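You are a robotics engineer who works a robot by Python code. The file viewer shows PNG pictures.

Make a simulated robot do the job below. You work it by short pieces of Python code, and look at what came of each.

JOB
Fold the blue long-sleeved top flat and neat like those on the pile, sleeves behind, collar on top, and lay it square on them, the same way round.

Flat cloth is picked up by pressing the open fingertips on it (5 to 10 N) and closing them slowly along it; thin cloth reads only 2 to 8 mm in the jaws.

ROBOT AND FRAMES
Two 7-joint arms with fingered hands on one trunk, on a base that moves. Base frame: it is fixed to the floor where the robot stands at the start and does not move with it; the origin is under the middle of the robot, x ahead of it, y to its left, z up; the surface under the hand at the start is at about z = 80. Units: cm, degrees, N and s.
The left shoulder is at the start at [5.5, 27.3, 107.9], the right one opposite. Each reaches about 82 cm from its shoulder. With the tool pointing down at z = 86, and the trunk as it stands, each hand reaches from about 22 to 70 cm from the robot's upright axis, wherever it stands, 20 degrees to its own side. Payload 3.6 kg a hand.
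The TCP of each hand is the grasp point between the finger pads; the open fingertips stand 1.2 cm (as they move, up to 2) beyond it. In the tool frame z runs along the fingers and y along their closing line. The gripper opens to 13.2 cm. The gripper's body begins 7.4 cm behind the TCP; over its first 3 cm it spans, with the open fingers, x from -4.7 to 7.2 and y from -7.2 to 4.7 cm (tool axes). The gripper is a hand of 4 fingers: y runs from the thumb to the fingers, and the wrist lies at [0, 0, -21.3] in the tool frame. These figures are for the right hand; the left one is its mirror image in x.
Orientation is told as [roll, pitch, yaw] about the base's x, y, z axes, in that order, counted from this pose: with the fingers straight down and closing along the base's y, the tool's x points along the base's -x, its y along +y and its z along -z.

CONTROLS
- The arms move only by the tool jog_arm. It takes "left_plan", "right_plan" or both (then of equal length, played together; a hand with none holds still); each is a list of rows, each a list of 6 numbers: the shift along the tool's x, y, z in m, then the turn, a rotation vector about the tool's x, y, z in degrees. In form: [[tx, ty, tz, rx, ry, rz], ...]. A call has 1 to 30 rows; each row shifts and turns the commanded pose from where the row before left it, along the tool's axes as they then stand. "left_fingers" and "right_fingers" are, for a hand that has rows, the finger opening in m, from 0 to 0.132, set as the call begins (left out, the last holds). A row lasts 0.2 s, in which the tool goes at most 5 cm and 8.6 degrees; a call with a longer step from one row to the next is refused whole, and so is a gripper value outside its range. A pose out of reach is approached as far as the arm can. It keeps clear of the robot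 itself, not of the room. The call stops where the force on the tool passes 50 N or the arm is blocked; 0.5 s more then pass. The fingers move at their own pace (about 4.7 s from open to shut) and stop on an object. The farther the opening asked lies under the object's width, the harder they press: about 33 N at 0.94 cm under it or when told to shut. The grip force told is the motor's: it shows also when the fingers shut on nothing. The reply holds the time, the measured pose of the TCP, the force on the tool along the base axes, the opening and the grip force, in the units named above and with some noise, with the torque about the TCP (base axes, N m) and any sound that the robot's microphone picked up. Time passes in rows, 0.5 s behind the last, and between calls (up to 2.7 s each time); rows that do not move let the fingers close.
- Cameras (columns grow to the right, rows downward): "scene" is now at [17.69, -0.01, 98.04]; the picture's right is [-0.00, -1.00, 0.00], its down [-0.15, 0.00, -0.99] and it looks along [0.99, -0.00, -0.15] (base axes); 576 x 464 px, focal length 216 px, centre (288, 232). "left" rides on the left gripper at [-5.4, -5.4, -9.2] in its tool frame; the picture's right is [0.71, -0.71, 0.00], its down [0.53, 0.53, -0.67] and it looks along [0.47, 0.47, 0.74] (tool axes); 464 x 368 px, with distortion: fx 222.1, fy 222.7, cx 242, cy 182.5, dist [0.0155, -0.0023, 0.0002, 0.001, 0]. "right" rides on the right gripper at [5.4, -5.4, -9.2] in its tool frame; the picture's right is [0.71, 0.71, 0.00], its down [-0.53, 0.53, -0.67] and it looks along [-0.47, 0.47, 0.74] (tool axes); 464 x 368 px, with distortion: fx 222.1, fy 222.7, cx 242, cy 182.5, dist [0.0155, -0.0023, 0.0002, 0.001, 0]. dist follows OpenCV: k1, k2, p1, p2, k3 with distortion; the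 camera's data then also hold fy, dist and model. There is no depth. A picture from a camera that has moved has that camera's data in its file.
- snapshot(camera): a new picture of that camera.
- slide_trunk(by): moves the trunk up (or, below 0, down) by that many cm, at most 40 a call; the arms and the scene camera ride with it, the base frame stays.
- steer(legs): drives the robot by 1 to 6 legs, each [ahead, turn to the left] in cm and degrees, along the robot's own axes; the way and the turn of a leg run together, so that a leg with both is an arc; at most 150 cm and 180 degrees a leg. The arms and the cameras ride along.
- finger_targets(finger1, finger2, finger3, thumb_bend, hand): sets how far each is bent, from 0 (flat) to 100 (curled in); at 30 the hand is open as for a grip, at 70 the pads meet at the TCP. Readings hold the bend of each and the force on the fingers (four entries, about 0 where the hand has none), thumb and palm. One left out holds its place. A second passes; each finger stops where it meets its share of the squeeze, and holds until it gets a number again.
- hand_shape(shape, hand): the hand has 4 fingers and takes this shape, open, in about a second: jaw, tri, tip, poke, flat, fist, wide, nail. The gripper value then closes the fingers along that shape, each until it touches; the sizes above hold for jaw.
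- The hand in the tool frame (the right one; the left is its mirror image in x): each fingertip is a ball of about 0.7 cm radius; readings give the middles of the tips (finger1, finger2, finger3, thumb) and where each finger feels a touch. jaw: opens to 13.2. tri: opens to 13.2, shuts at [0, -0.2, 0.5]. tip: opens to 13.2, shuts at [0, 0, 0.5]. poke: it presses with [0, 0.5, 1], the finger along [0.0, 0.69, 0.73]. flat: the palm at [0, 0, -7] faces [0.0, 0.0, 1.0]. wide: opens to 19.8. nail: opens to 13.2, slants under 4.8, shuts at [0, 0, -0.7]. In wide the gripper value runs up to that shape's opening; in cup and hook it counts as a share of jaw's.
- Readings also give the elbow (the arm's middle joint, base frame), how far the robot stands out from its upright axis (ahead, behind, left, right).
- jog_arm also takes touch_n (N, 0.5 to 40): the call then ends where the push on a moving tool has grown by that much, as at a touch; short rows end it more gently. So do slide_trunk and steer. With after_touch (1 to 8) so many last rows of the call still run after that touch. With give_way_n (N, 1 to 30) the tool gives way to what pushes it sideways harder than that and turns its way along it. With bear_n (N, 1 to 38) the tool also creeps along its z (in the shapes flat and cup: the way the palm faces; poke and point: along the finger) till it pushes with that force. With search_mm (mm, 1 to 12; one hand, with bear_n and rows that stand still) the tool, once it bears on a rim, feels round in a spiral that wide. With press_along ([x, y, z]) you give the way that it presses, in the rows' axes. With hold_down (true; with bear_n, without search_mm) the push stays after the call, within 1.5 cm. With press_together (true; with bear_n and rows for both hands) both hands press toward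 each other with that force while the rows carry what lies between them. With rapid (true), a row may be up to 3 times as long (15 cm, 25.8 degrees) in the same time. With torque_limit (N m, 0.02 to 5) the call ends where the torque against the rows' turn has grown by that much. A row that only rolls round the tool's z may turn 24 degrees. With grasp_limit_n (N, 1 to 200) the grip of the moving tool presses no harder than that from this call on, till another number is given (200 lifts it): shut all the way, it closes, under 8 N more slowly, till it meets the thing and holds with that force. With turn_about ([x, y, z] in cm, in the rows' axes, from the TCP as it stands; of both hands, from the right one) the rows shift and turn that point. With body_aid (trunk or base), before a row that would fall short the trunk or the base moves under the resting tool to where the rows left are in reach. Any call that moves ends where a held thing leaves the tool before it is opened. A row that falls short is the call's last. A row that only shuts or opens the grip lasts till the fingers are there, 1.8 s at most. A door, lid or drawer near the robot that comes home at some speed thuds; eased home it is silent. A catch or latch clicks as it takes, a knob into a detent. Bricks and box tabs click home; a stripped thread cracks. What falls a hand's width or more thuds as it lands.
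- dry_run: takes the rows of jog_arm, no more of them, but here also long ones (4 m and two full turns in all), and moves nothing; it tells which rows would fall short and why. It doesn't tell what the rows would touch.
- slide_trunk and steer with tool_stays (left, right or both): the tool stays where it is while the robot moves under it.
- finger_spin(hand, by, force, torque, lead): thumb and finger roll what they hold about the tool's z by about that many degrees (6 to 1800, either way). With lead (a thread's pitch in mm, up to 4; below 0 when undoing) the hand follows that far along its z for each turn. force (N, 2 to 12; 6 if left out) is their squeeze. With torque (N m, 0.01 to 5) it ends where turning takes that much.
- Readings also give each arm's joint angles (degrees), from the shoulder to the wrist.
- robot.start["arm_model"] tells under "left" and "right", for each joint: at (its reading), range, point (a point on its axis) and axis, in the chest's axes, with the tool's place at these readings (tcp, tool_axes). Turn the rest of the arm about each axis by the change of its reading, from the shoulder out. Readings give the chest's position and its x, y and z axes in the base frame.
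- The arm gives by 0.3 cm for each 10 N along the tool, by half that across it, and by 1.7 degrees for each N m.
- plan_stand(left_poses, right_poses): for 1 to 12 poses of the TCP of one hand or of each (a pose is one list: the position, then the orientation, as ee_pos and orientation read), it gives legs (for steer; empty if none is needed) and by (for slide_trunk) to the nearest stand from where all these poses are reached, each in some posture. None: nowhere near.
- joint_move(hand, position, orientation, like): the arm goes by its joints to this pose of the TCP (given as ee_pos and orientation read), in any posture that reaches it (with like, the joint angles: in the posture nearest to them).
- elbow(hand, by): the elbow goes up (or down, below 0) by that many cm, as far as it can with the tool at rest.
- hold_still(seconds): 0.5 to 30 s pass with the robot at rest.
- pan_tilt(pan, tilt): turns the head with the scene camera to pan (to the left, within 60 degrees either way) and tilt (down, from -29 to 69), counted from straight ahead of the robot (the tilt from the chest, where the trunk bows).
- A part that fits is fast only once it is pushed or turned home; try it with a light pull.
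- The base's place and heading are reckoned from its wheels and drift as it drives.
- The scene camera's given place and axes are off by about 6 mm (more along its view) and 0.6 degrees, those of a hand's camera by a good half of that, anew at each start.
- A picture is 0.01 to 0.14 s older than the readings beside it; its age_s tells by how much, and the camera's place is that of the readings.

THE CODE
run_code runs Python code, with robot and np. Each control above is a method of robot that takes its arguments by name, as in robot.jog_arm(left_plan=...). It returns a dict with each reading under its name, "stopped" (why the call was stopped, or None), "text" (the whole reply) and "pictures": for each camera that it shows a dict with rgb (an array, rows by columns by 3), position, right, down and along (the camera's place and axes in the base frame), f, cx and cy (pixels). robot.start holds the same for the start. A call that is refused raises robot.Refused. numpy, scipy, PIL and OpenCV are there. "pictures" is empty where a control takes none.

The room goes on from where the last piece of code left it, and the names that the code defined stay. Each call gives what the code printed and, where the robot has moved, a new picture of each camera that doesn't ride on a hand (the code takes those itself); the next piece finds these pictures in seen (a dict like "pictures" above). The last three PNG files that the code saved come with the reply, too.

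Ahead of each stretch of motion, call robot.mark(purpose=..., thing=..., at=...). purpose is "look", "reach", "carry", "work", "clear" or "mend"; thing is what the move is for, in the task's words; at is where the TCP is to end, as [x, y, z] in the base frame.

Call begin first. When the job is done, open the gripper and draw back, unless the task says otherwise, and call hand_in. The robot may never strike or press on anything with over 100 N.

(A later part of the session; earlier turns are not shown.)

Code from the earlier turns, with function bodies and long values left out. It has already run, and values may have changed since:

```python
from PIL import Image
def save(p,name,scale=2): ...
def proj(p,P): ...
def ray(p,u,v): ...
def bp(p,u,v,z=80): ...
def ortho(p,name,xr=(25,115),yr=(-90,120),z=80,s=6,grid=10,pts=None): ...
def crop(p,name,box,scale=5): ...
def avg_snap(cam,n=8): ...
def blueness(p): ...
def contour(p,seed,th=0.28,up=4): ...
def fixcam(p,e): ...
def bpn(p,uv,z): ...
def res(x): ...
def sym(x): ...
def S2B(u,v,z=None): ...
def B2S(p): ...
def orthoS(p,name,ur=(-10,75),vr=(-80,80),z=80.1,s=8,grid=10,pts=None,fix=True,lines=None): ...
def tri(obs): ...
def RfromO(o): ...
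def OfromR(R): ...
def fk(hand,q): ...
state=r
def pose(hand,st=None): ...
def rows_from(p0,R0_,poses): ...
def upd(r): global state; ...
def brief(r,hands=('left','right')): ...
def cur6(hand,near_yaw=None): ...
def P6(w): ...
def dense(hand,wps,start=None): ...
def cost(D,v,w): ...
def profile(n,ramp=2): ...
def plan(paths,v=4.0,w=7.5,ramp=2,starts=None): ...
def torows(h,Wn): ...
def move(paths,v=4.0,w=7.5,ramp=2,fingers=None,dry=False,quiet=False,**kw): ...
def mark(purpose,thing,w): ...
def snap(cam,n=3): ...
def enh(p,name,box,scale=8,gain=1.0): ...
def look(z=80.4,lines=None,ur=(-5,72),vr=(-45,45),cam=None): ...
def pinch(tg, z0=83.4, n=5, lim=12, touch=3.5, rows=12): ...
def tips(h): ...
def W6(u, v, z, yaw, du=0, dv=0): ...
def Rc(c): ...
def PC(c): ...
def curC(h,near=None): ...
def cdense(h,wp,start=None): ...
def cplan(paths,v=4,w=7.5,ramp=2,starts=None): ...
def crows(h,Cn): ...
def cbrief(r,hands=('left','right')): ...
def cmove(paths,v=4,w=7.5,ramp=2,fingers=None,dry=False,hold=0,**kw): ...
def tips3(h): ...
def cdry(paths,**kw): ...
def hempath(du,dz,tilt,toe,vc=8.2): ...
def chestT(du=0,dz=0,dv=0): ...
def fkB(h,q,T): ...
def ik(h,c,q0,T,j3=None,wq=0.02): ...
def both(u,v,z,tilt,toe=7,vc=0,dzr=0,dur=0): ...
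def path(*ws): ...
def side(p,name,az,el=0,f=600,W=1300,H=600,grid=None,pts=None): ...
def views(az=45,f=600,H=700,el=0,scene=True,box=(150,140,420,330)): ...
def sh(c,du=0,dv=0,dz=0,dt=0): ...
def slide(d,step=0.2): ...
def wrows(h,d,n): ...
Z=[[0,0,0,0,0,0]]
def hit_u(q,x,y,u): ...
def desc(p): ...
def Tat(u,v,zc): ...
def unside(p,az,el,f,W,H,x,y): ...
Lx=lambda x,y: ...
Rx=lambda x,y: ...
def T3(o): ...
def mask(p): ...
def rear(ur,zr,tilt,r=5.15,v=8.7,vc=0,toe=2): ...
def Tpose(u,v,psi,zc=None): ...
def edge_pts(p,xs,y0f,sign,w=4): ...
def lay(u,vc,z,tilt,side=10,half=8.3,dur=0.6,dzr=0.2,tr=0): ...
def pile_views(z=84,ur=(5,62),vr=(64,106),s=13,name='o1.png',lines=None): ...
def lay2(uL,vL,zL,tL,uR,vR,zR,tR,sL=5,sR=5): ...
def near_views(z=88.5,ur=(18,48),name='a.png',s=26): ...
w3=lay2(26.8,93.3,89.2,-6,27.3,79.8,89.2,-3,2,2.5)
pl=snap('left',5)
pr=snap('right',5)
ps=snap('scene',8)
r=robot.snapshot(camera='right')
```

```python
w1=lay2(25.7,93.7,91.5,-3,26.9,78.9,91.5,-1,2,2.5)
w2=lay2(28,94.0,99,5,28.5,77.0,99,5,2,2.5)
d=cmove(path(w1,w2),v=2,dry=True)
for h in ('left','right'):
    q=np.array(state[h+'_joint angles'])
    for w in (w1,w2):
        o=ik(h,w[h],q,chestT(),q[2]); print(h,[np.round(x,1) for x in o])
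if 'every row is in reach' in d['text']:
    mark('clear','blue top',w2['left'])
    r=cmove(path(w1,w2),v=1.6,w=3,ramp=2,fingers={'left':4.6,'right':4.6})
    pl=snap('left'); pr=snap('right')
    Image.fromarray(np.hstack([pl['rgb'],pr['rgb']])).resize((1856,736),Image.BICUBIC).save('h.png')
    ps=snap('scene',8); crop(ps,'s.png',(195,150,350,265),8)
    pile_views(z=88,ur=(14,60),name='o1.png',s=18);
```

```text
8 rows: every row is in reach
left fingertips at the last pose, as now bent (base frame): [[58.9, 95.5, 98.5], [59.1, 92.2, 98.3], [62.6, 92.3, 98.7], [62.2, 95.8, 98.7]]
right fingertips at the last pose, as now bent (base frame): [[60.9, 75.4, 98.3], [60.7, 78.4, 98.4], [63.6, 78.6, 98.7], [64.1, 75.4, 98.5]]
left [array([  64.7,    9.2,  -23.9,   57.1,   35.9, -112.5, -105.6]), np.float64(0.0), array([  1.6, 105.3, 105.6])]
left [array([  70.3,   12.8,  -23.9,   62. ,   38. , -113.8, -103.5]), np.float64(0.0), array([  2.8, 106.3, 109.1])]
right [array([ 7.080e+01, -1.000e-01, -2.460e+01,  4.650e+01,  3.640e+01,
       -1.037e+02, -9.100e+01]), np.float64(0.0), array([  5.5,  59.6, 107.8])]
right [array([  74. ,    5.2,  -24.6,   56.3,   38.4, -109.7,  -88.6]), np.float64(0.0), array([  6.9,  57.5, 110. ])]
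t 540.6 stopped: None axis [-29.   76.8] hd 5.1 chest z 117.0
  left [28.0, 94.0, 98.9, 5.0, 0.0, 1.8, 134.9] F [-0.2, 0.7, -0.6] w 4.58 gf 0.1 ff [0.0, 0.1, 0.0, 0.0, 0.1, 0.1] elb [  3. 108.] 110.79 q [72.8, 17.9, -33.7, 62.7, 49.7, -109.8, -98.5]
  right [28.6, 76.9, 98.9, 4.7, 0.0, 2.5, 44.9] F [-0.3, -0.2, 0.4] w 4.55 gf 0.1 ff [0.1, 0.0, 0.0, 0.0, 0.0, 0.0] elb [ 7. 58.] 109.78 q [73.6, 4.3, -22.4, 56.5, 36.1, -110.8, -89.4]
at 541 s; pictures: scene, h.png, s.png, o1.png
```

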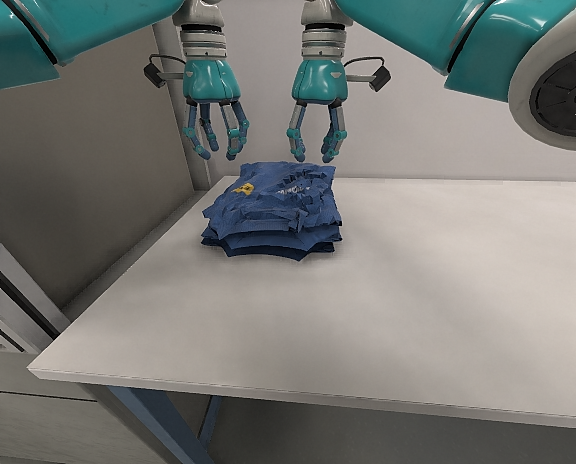

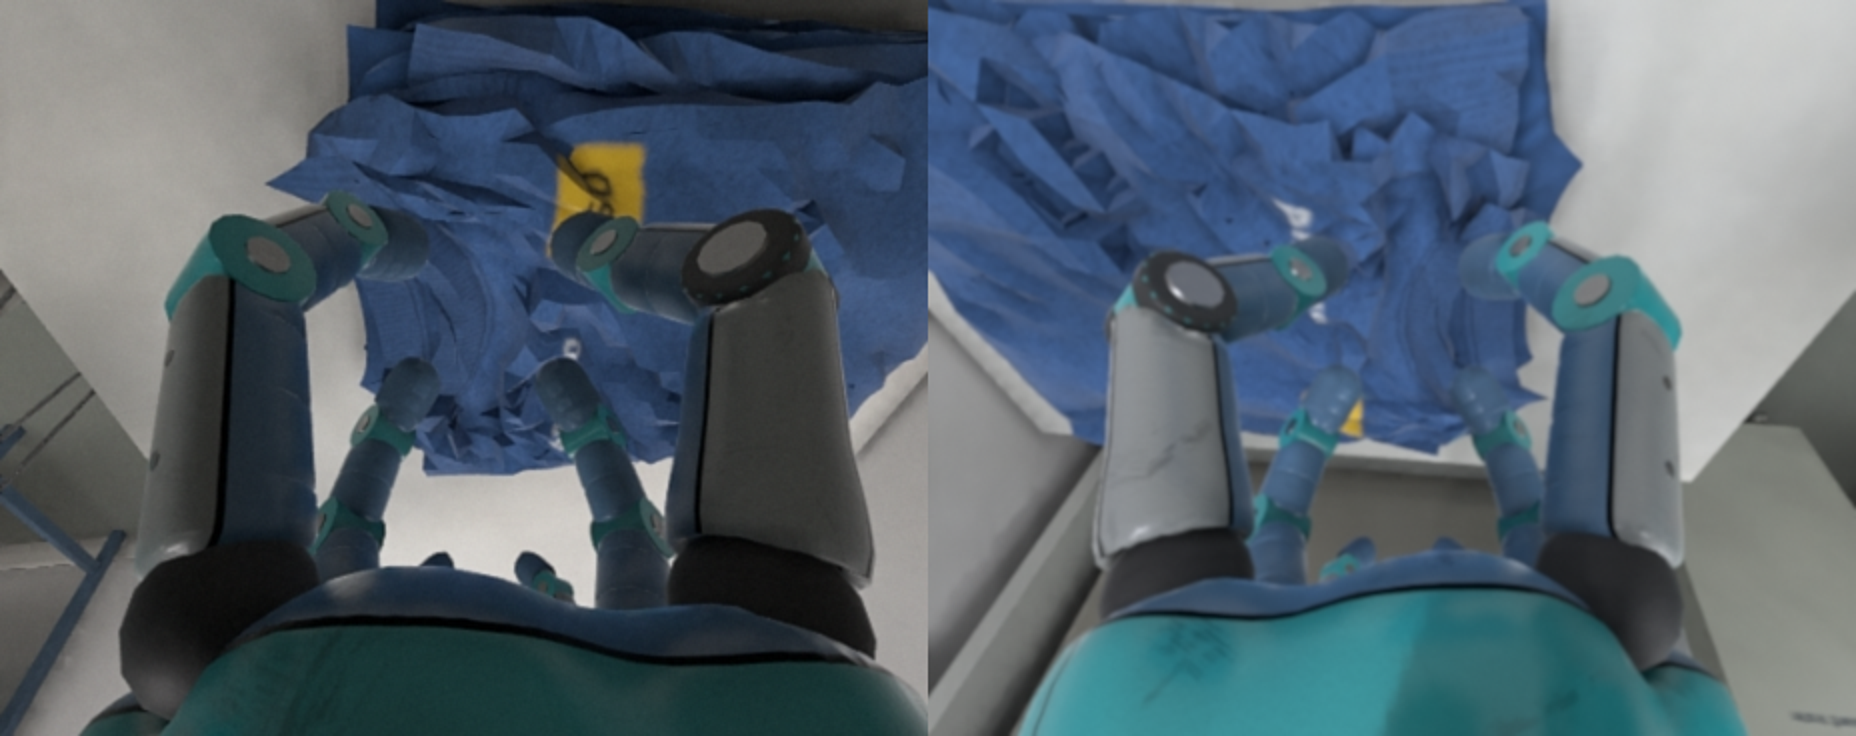

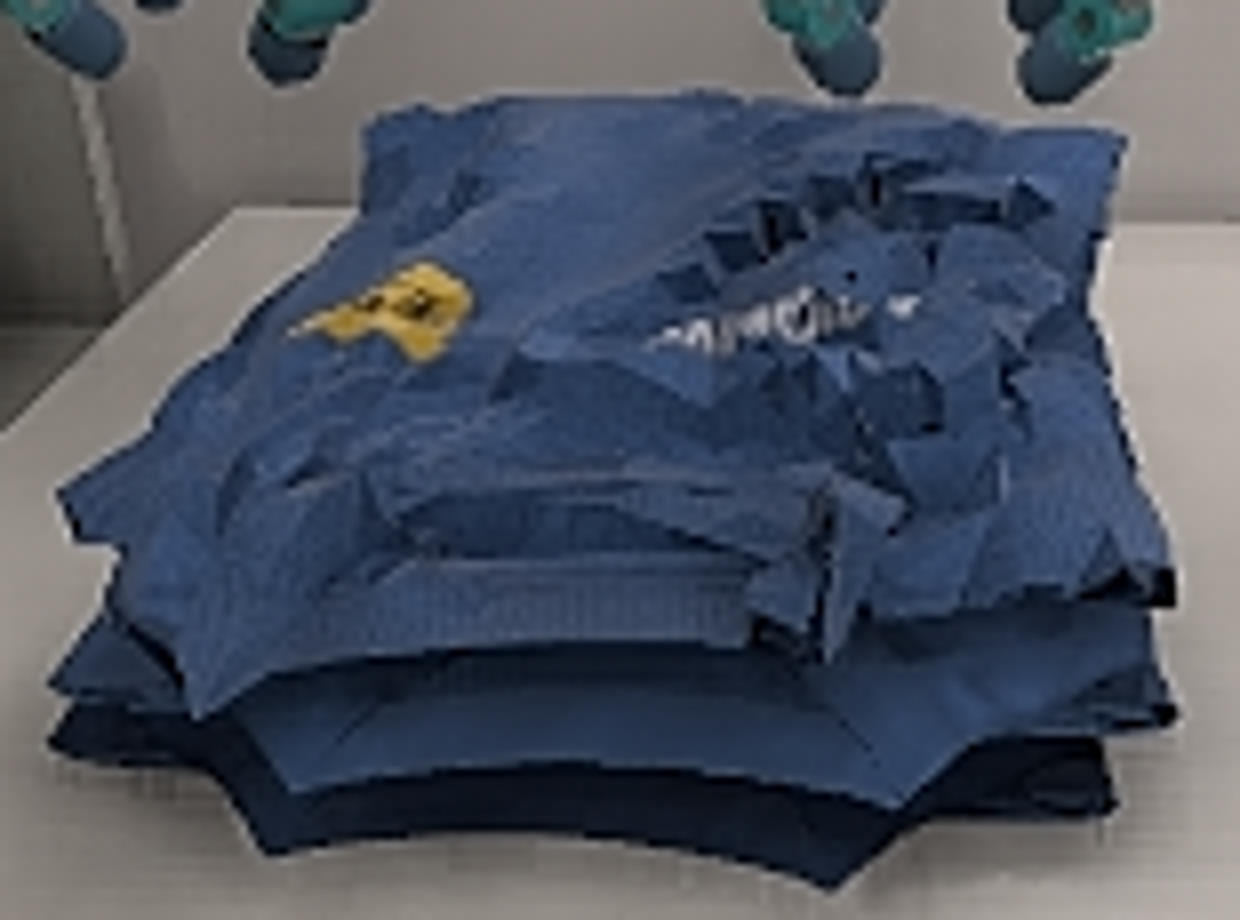

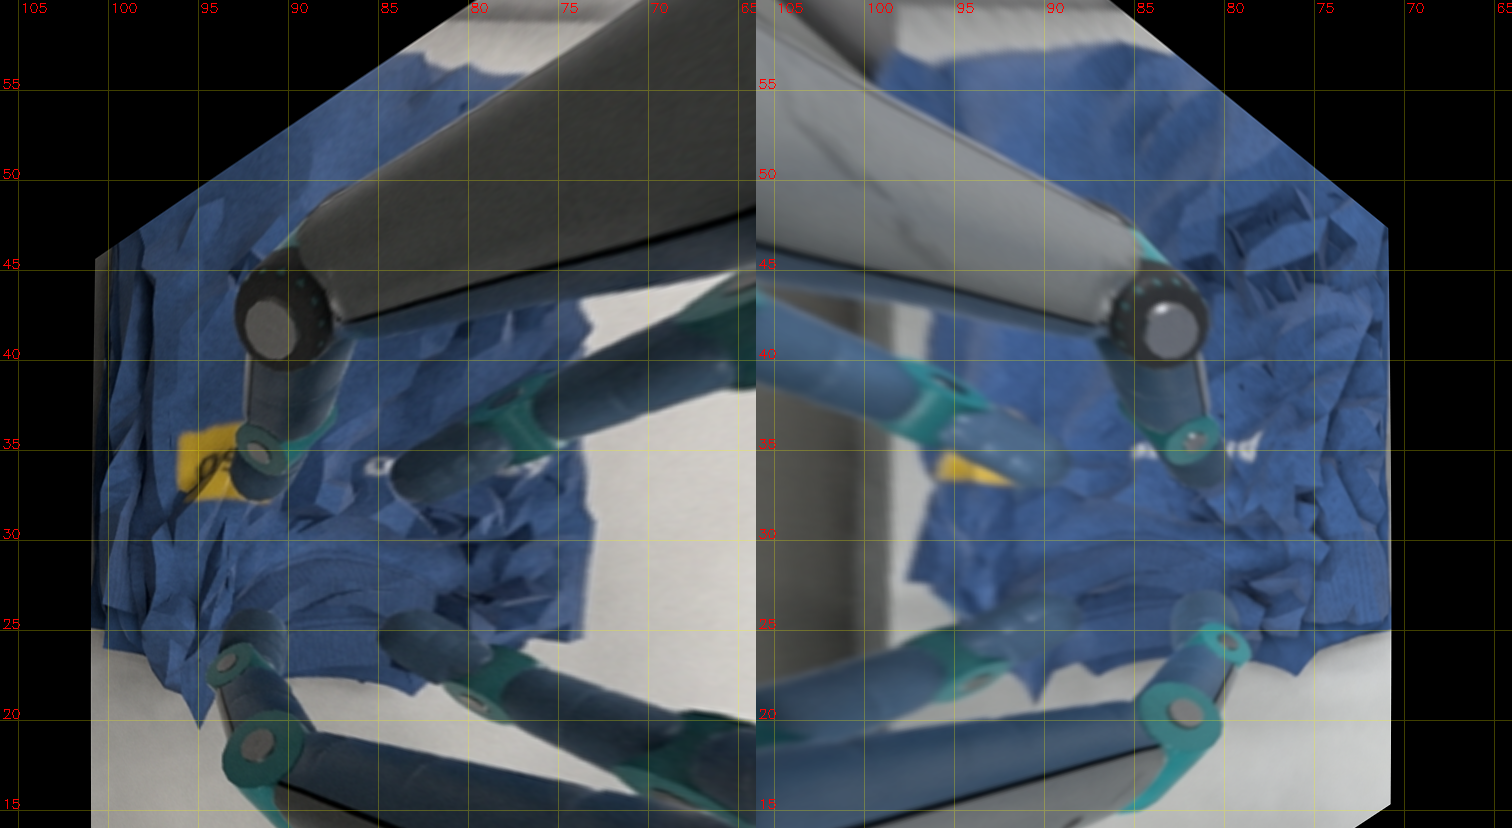

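```python
PS=snap('scene',10); PL=snap('left',6); PR=snap('right',6)
for n,p in (('s',PS),('l',PL),('r',PR)):
    print(n,np.round(np.r_[B2S(np.array(p['position'])),p['position'][2]],1))
Image.fromarray(np.clip(PR['rgb']*1.15,0,255).astype(np.uint8)).resize((1392,1104),Image.BICUBIC).save('h.png')
Image.fromarray(np.clip(PL['rgb']*1.5,0,255).astype(np.uint8)).resize((1392,1104),Image.BICUBIC).save('a.png')
a=orthoS(PS,None,ur=(10,70),vr=(64,106),z=88.5,s=18,grid=5); Image.fromarray(a).save('so.png')
```

```text
s [-11.9  78.1 106.4]
l [ 27.1 101.3 108.3]
r [ 27.9  68.9 107.8]
at 541 s; pictures: h.png, a.png, so.png
```

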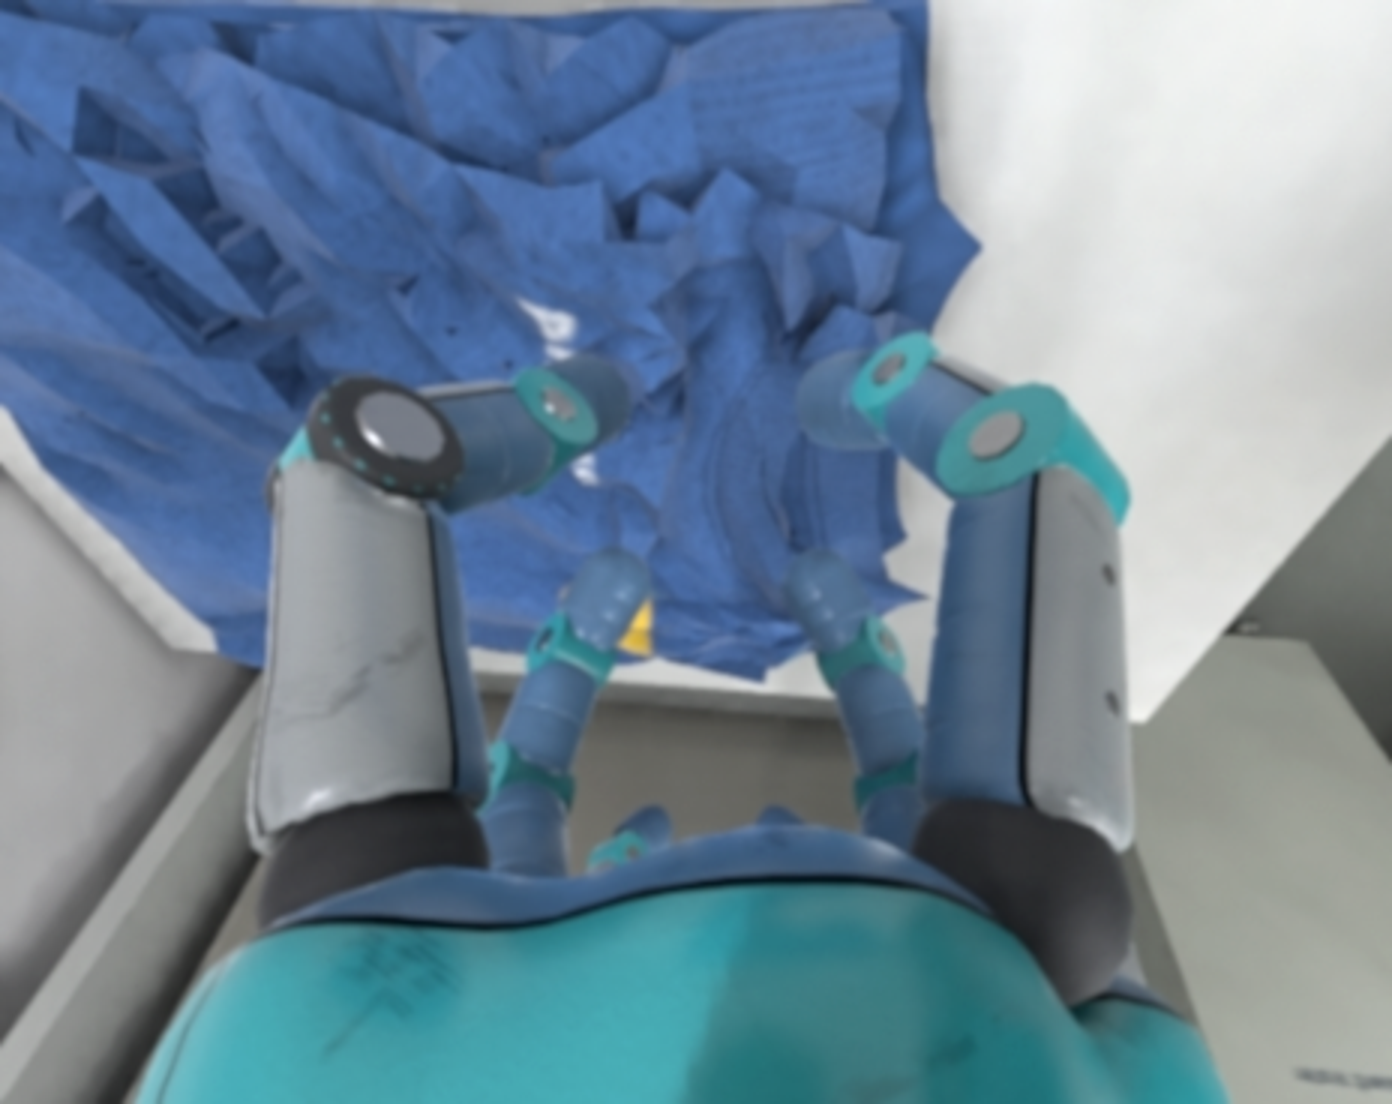

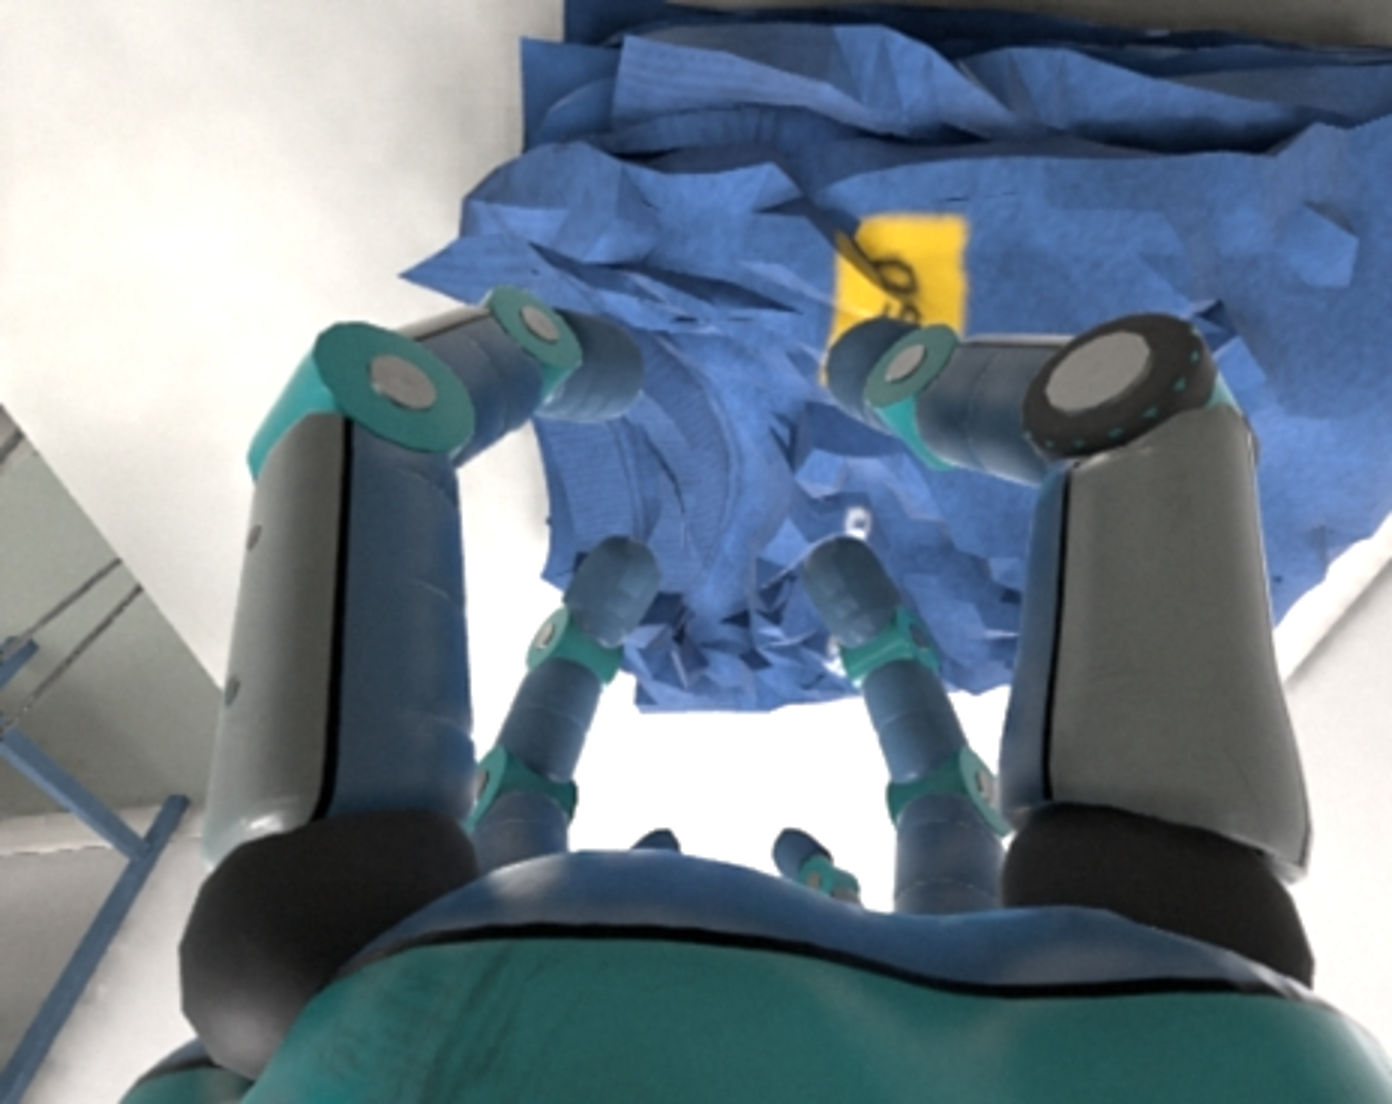

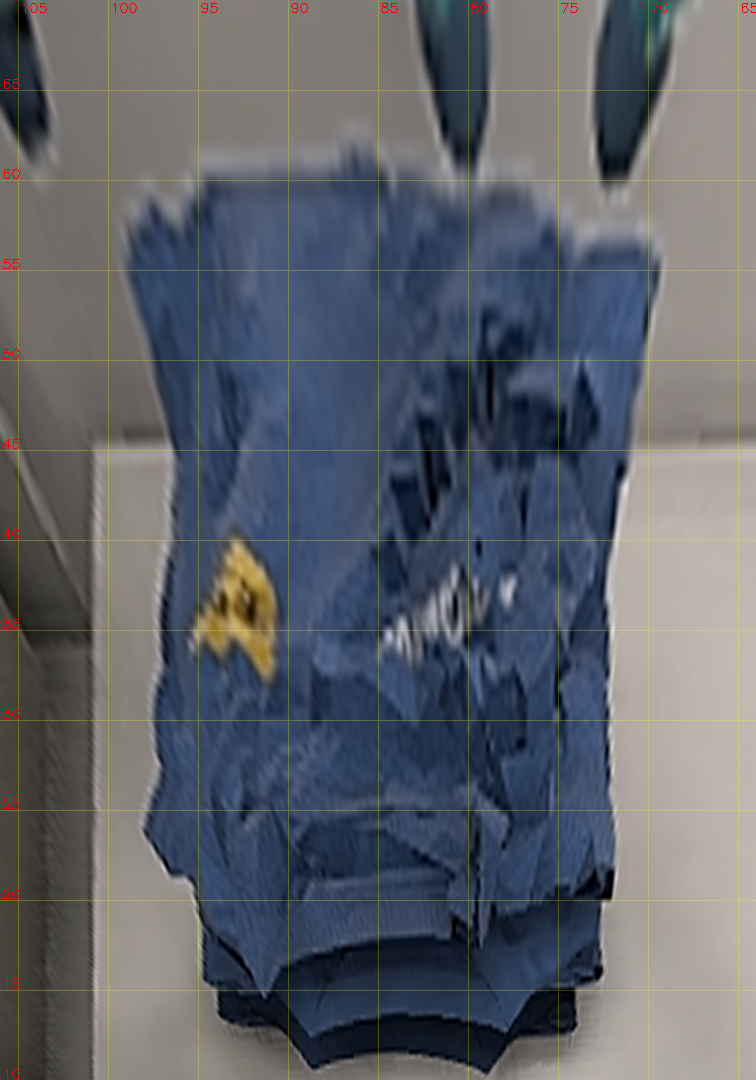

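```python
c1=[30.8,79.3,90.2,2,0,13,45]
c2=[28.8,76.3,87.8,2,0,13,45]
d=cmove({'right':[c1,[30.8,79.3,87.6,2,0,13,45],c2]},v=2,dry=True)
if 'every row is in reach' in d['text']:
    mark('mend','blue top: smooth the pleat on the right chest',[30.8,79.3,88.2])
    r=cmove({'right':[c1]},v=1.8,w=3,ramp=2,fingers={'right':5.7})
    r=upd(robot.jog_arm(right_plan=wrows('right',[0,0,-3],8),touch_n=3.0)); cbrief(r,('right',))
    print(tips3('right'))
    pl=snap('left'); pr=snap('right')
    Image.fromarray(np.hstack([pl['rgb'],pr['rgb']])).resize((1856,736),Image.BICUBIC).save('h.png')
    ps=snap('scene',8); crop(ps,'s.png',(195,150,350,265),8)
```

```text
10 rows: every row is in reach
right fingertips at the last pose, as now bent (base frame): [[60.6, 74.3, 86.7], [60.3, 78.4, 87.7], [64.5, 78.7, 87.8], [64.8, 74.6, 86.9]]
t 542.7 stopped: None axis [-29.   76.8] hd 5.1 chest z 117.0
  right [30.7, 79.3, 90.2, 2.1, 0.0, 13.3, 45.2] F [-0.6, -0.1, 0.2] w 5.65 gf 0.1 ff [0.0, 0.0, 0.0, 0.1, 0.1, 0.1] elb [ 6. 59.] 107.9 q [70.4, 1.3, -19.7, 40.8, 38.9, -91.7, -98.2]
t 544.5 stopped: stopped in row 6 (right hand): the force on the tool changed by as much as was asked; the commanded pose now lies on the row's line, as far along as the tool got axis [-29.   76.8] hd 5.1 chest z 117.0
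  right [30.8, 79.4, 88.7, 2.3, 0.0, 13.1, 45.2] F [0.0, -0.1, 2.3] w 5.65 gf 0.0 ff [0.0, 0.1, 0.1, 0.1, 0.0, 0.1] elb [ 6. 59.] 107.5 q [69.8, 0.8, -20.2, 39.1, 38.4, -89.6, -99.1]
  >> stopped in row 6 (right hand): the force on the tool changed by as much as was asked; the commanded pose now lies on the row's line, as far along as the tool got
[[28.4 77.1 87.5]
 [28.3 81.9 88.5]
 [33.2 81.9 88.7]
 [33.4 77.1 87.8]]
at 544 s; pictures: scene, h.png, s.png
```

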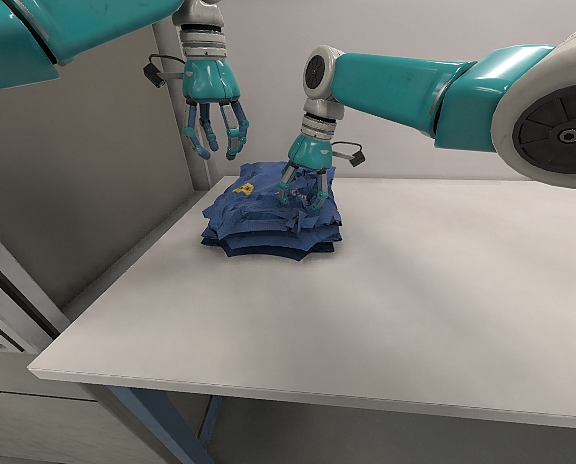

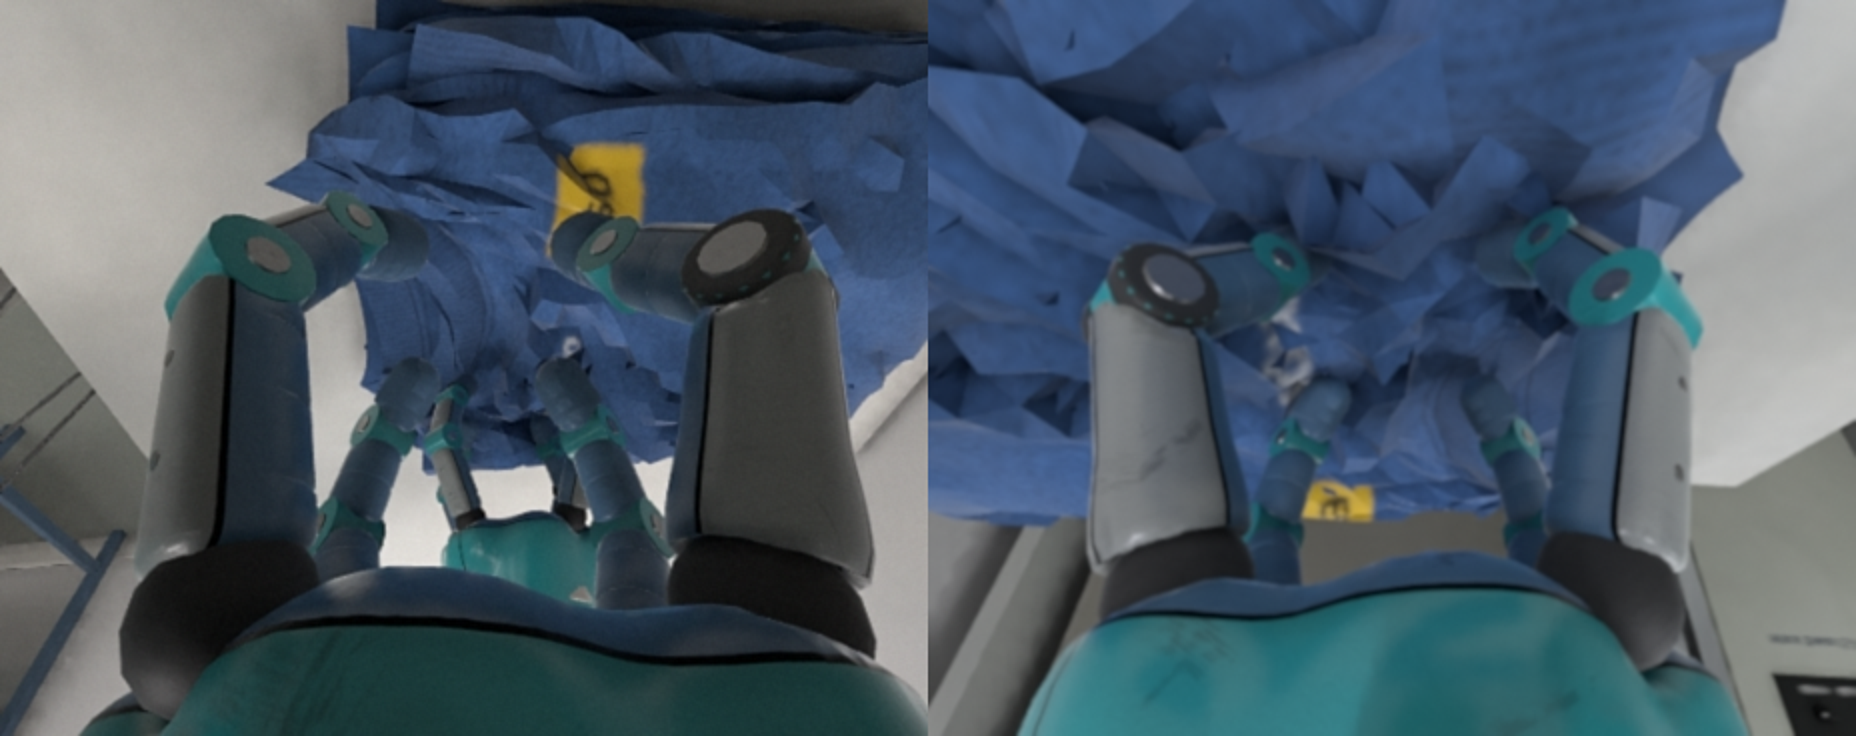

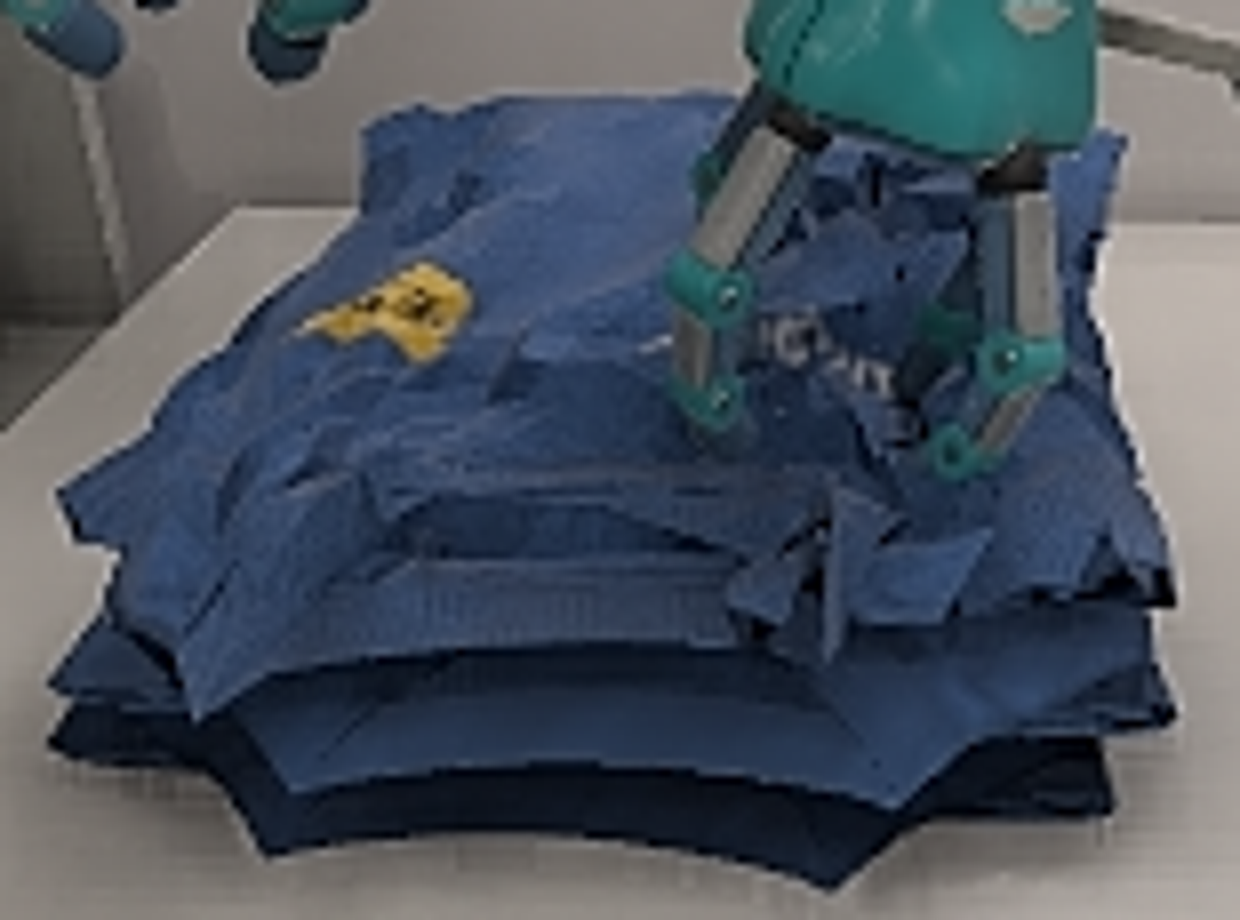

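```python
mark('mend','blue top: smooth the pleat on the right chest',[29.6,77.6,88.3])
r=upd(robot.jog_arm(right_plan=Z*2+wrows('right',[-1.3,-1.8,0],7),bear_n=4)); cbrief(r,('right',))
print(tips3('right'))
pl=snap('left'); pr=snap('right')
Image.fromarray(np.hstack([pl['rgb'],pr['rgb']])).resize((1856,736),Image.BICUBIC).save('h.png')
ps=snap('scene',8); crop(ps,'s.png',(195,150,350,265),8)
```

```text
t 546.8 stopped: None axis [-29.   76.8] hd 5.1 chest z 117.0
  right [29.5, 77.8, 88.4, 2.5, 0.0, 13.3, 45.3] F [1.1, 2.3, 4.4] w 5.6 gf 0.0 ff [0.0, 0.1, 0.1, 0.0, 0.1, 0.0] elb [ 5. 57.] 104.69 q [63.8, 3.2, -20.8, 50.6, 38.0, -94.0, -96.5]
[[27.3 75.7 87.3]
 [27.1 80.3 88.2]
 [32.  80.4 88.5]
 [32.1 75.5 87.5]]
at 548 s; pictures: scene, h.png, s.png
```

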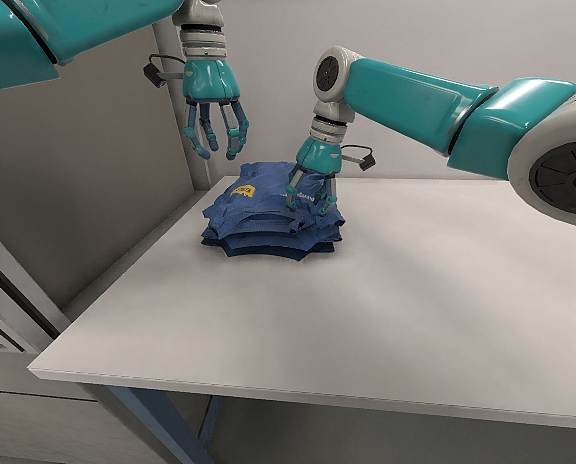

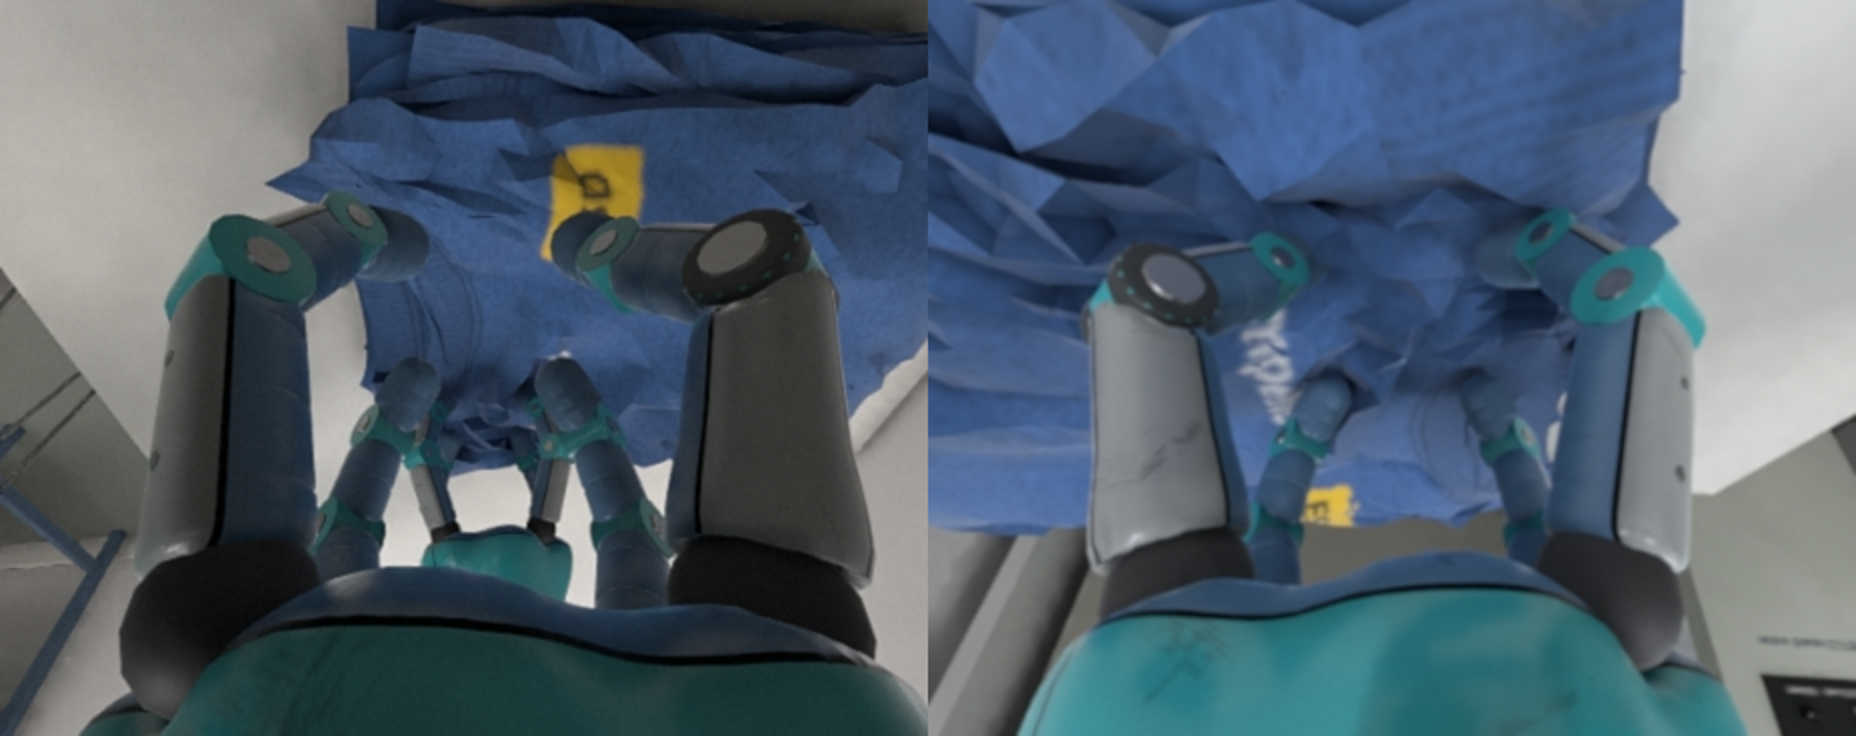

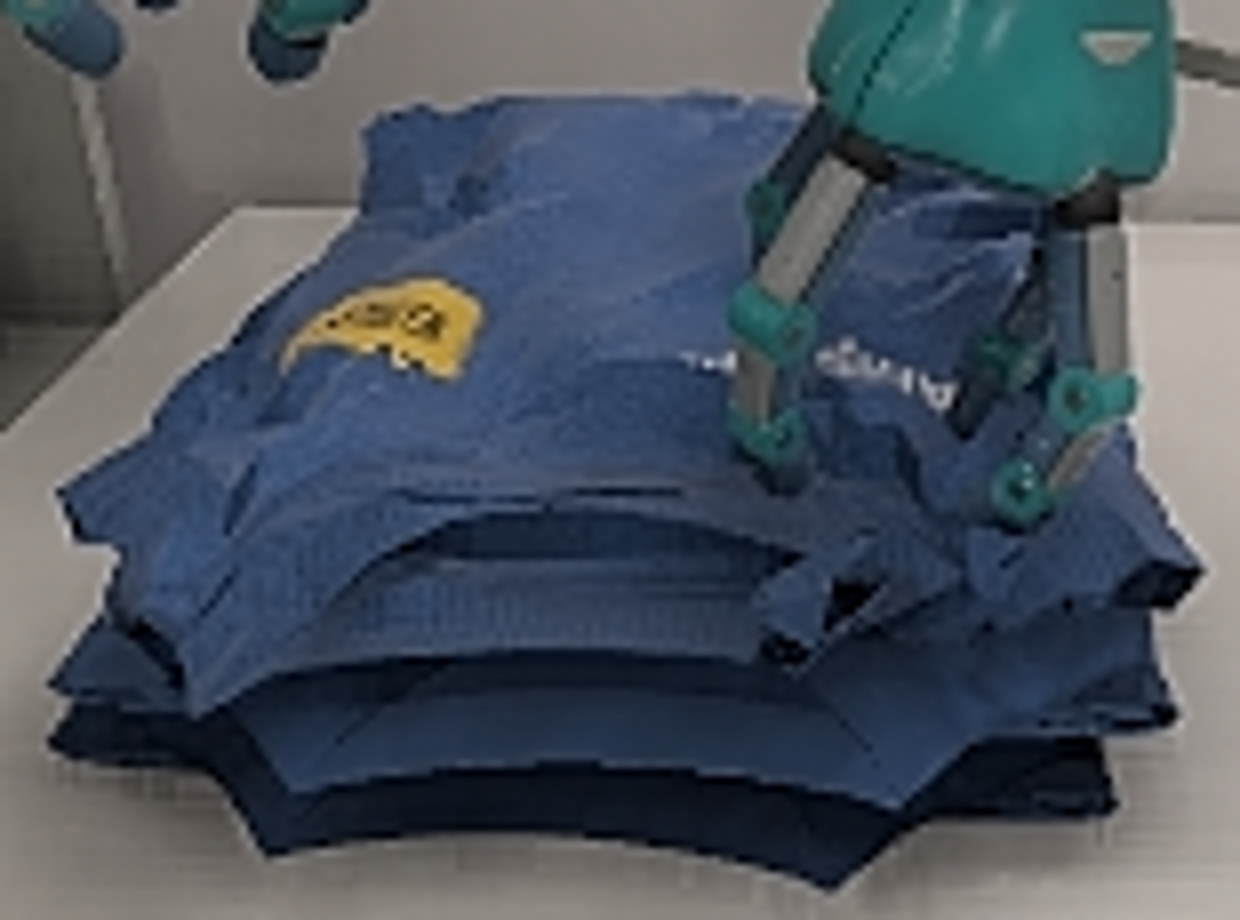

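```python
c1=[29.5,77.8,91.5,2.5,0,13,45]
c2=[33,77.0,99,8,0,3,45]
d=cmove({'right':[c1,c2]},v=2,dry=True)
if 'every row is in reach' in d['text']:
    mark('clear','blue top',c2)
    r=cmove({'right':[c1,c2]},v=1.8,w=3,ramp=2)
    PS=snap('scene',10); PL=snap('left',4); PR=snap('right',4)
    Image.fromarray(np.clip(PR['rgb']*1.15,0,255).astype(np.uint8)).resize((1392,1104),Image.BICUBIC).save('h.png')
    crop(PS,'s.png',(195,150,350,265),8)
    pile_views(z=88,ur=(14,60),name='o1.png',s=18);
```

```text
8 rows: every row is in reach
right fingertips at the last pose, as now bent (base frame): [[64.5, 74.6, 97.9], [64.2, 79.5, 98.0], [69.1, 79.8, 98.7], [69.4, 74.9, 98.5]]
t 549.7 stopped: None axis [-29.   76.8] hd 5.1 chest z 117.0
  right [33.1, 76.8, 98.8, 7.7, 0.0, 3.0, 44.6] F [-0.3, -0.4, 0.4] w 5.55 gf 0.0 ff [0.0, 0.1, 0.1, 0.0, 0.1, 0.1] elb [ 7. 59.] 113.42 q [80.6, 3.9, -22.8, 39.7, 35.7, -99.9, -96.0]
at 550 s; pictures: scene, h.png, s.png, o1.png
```

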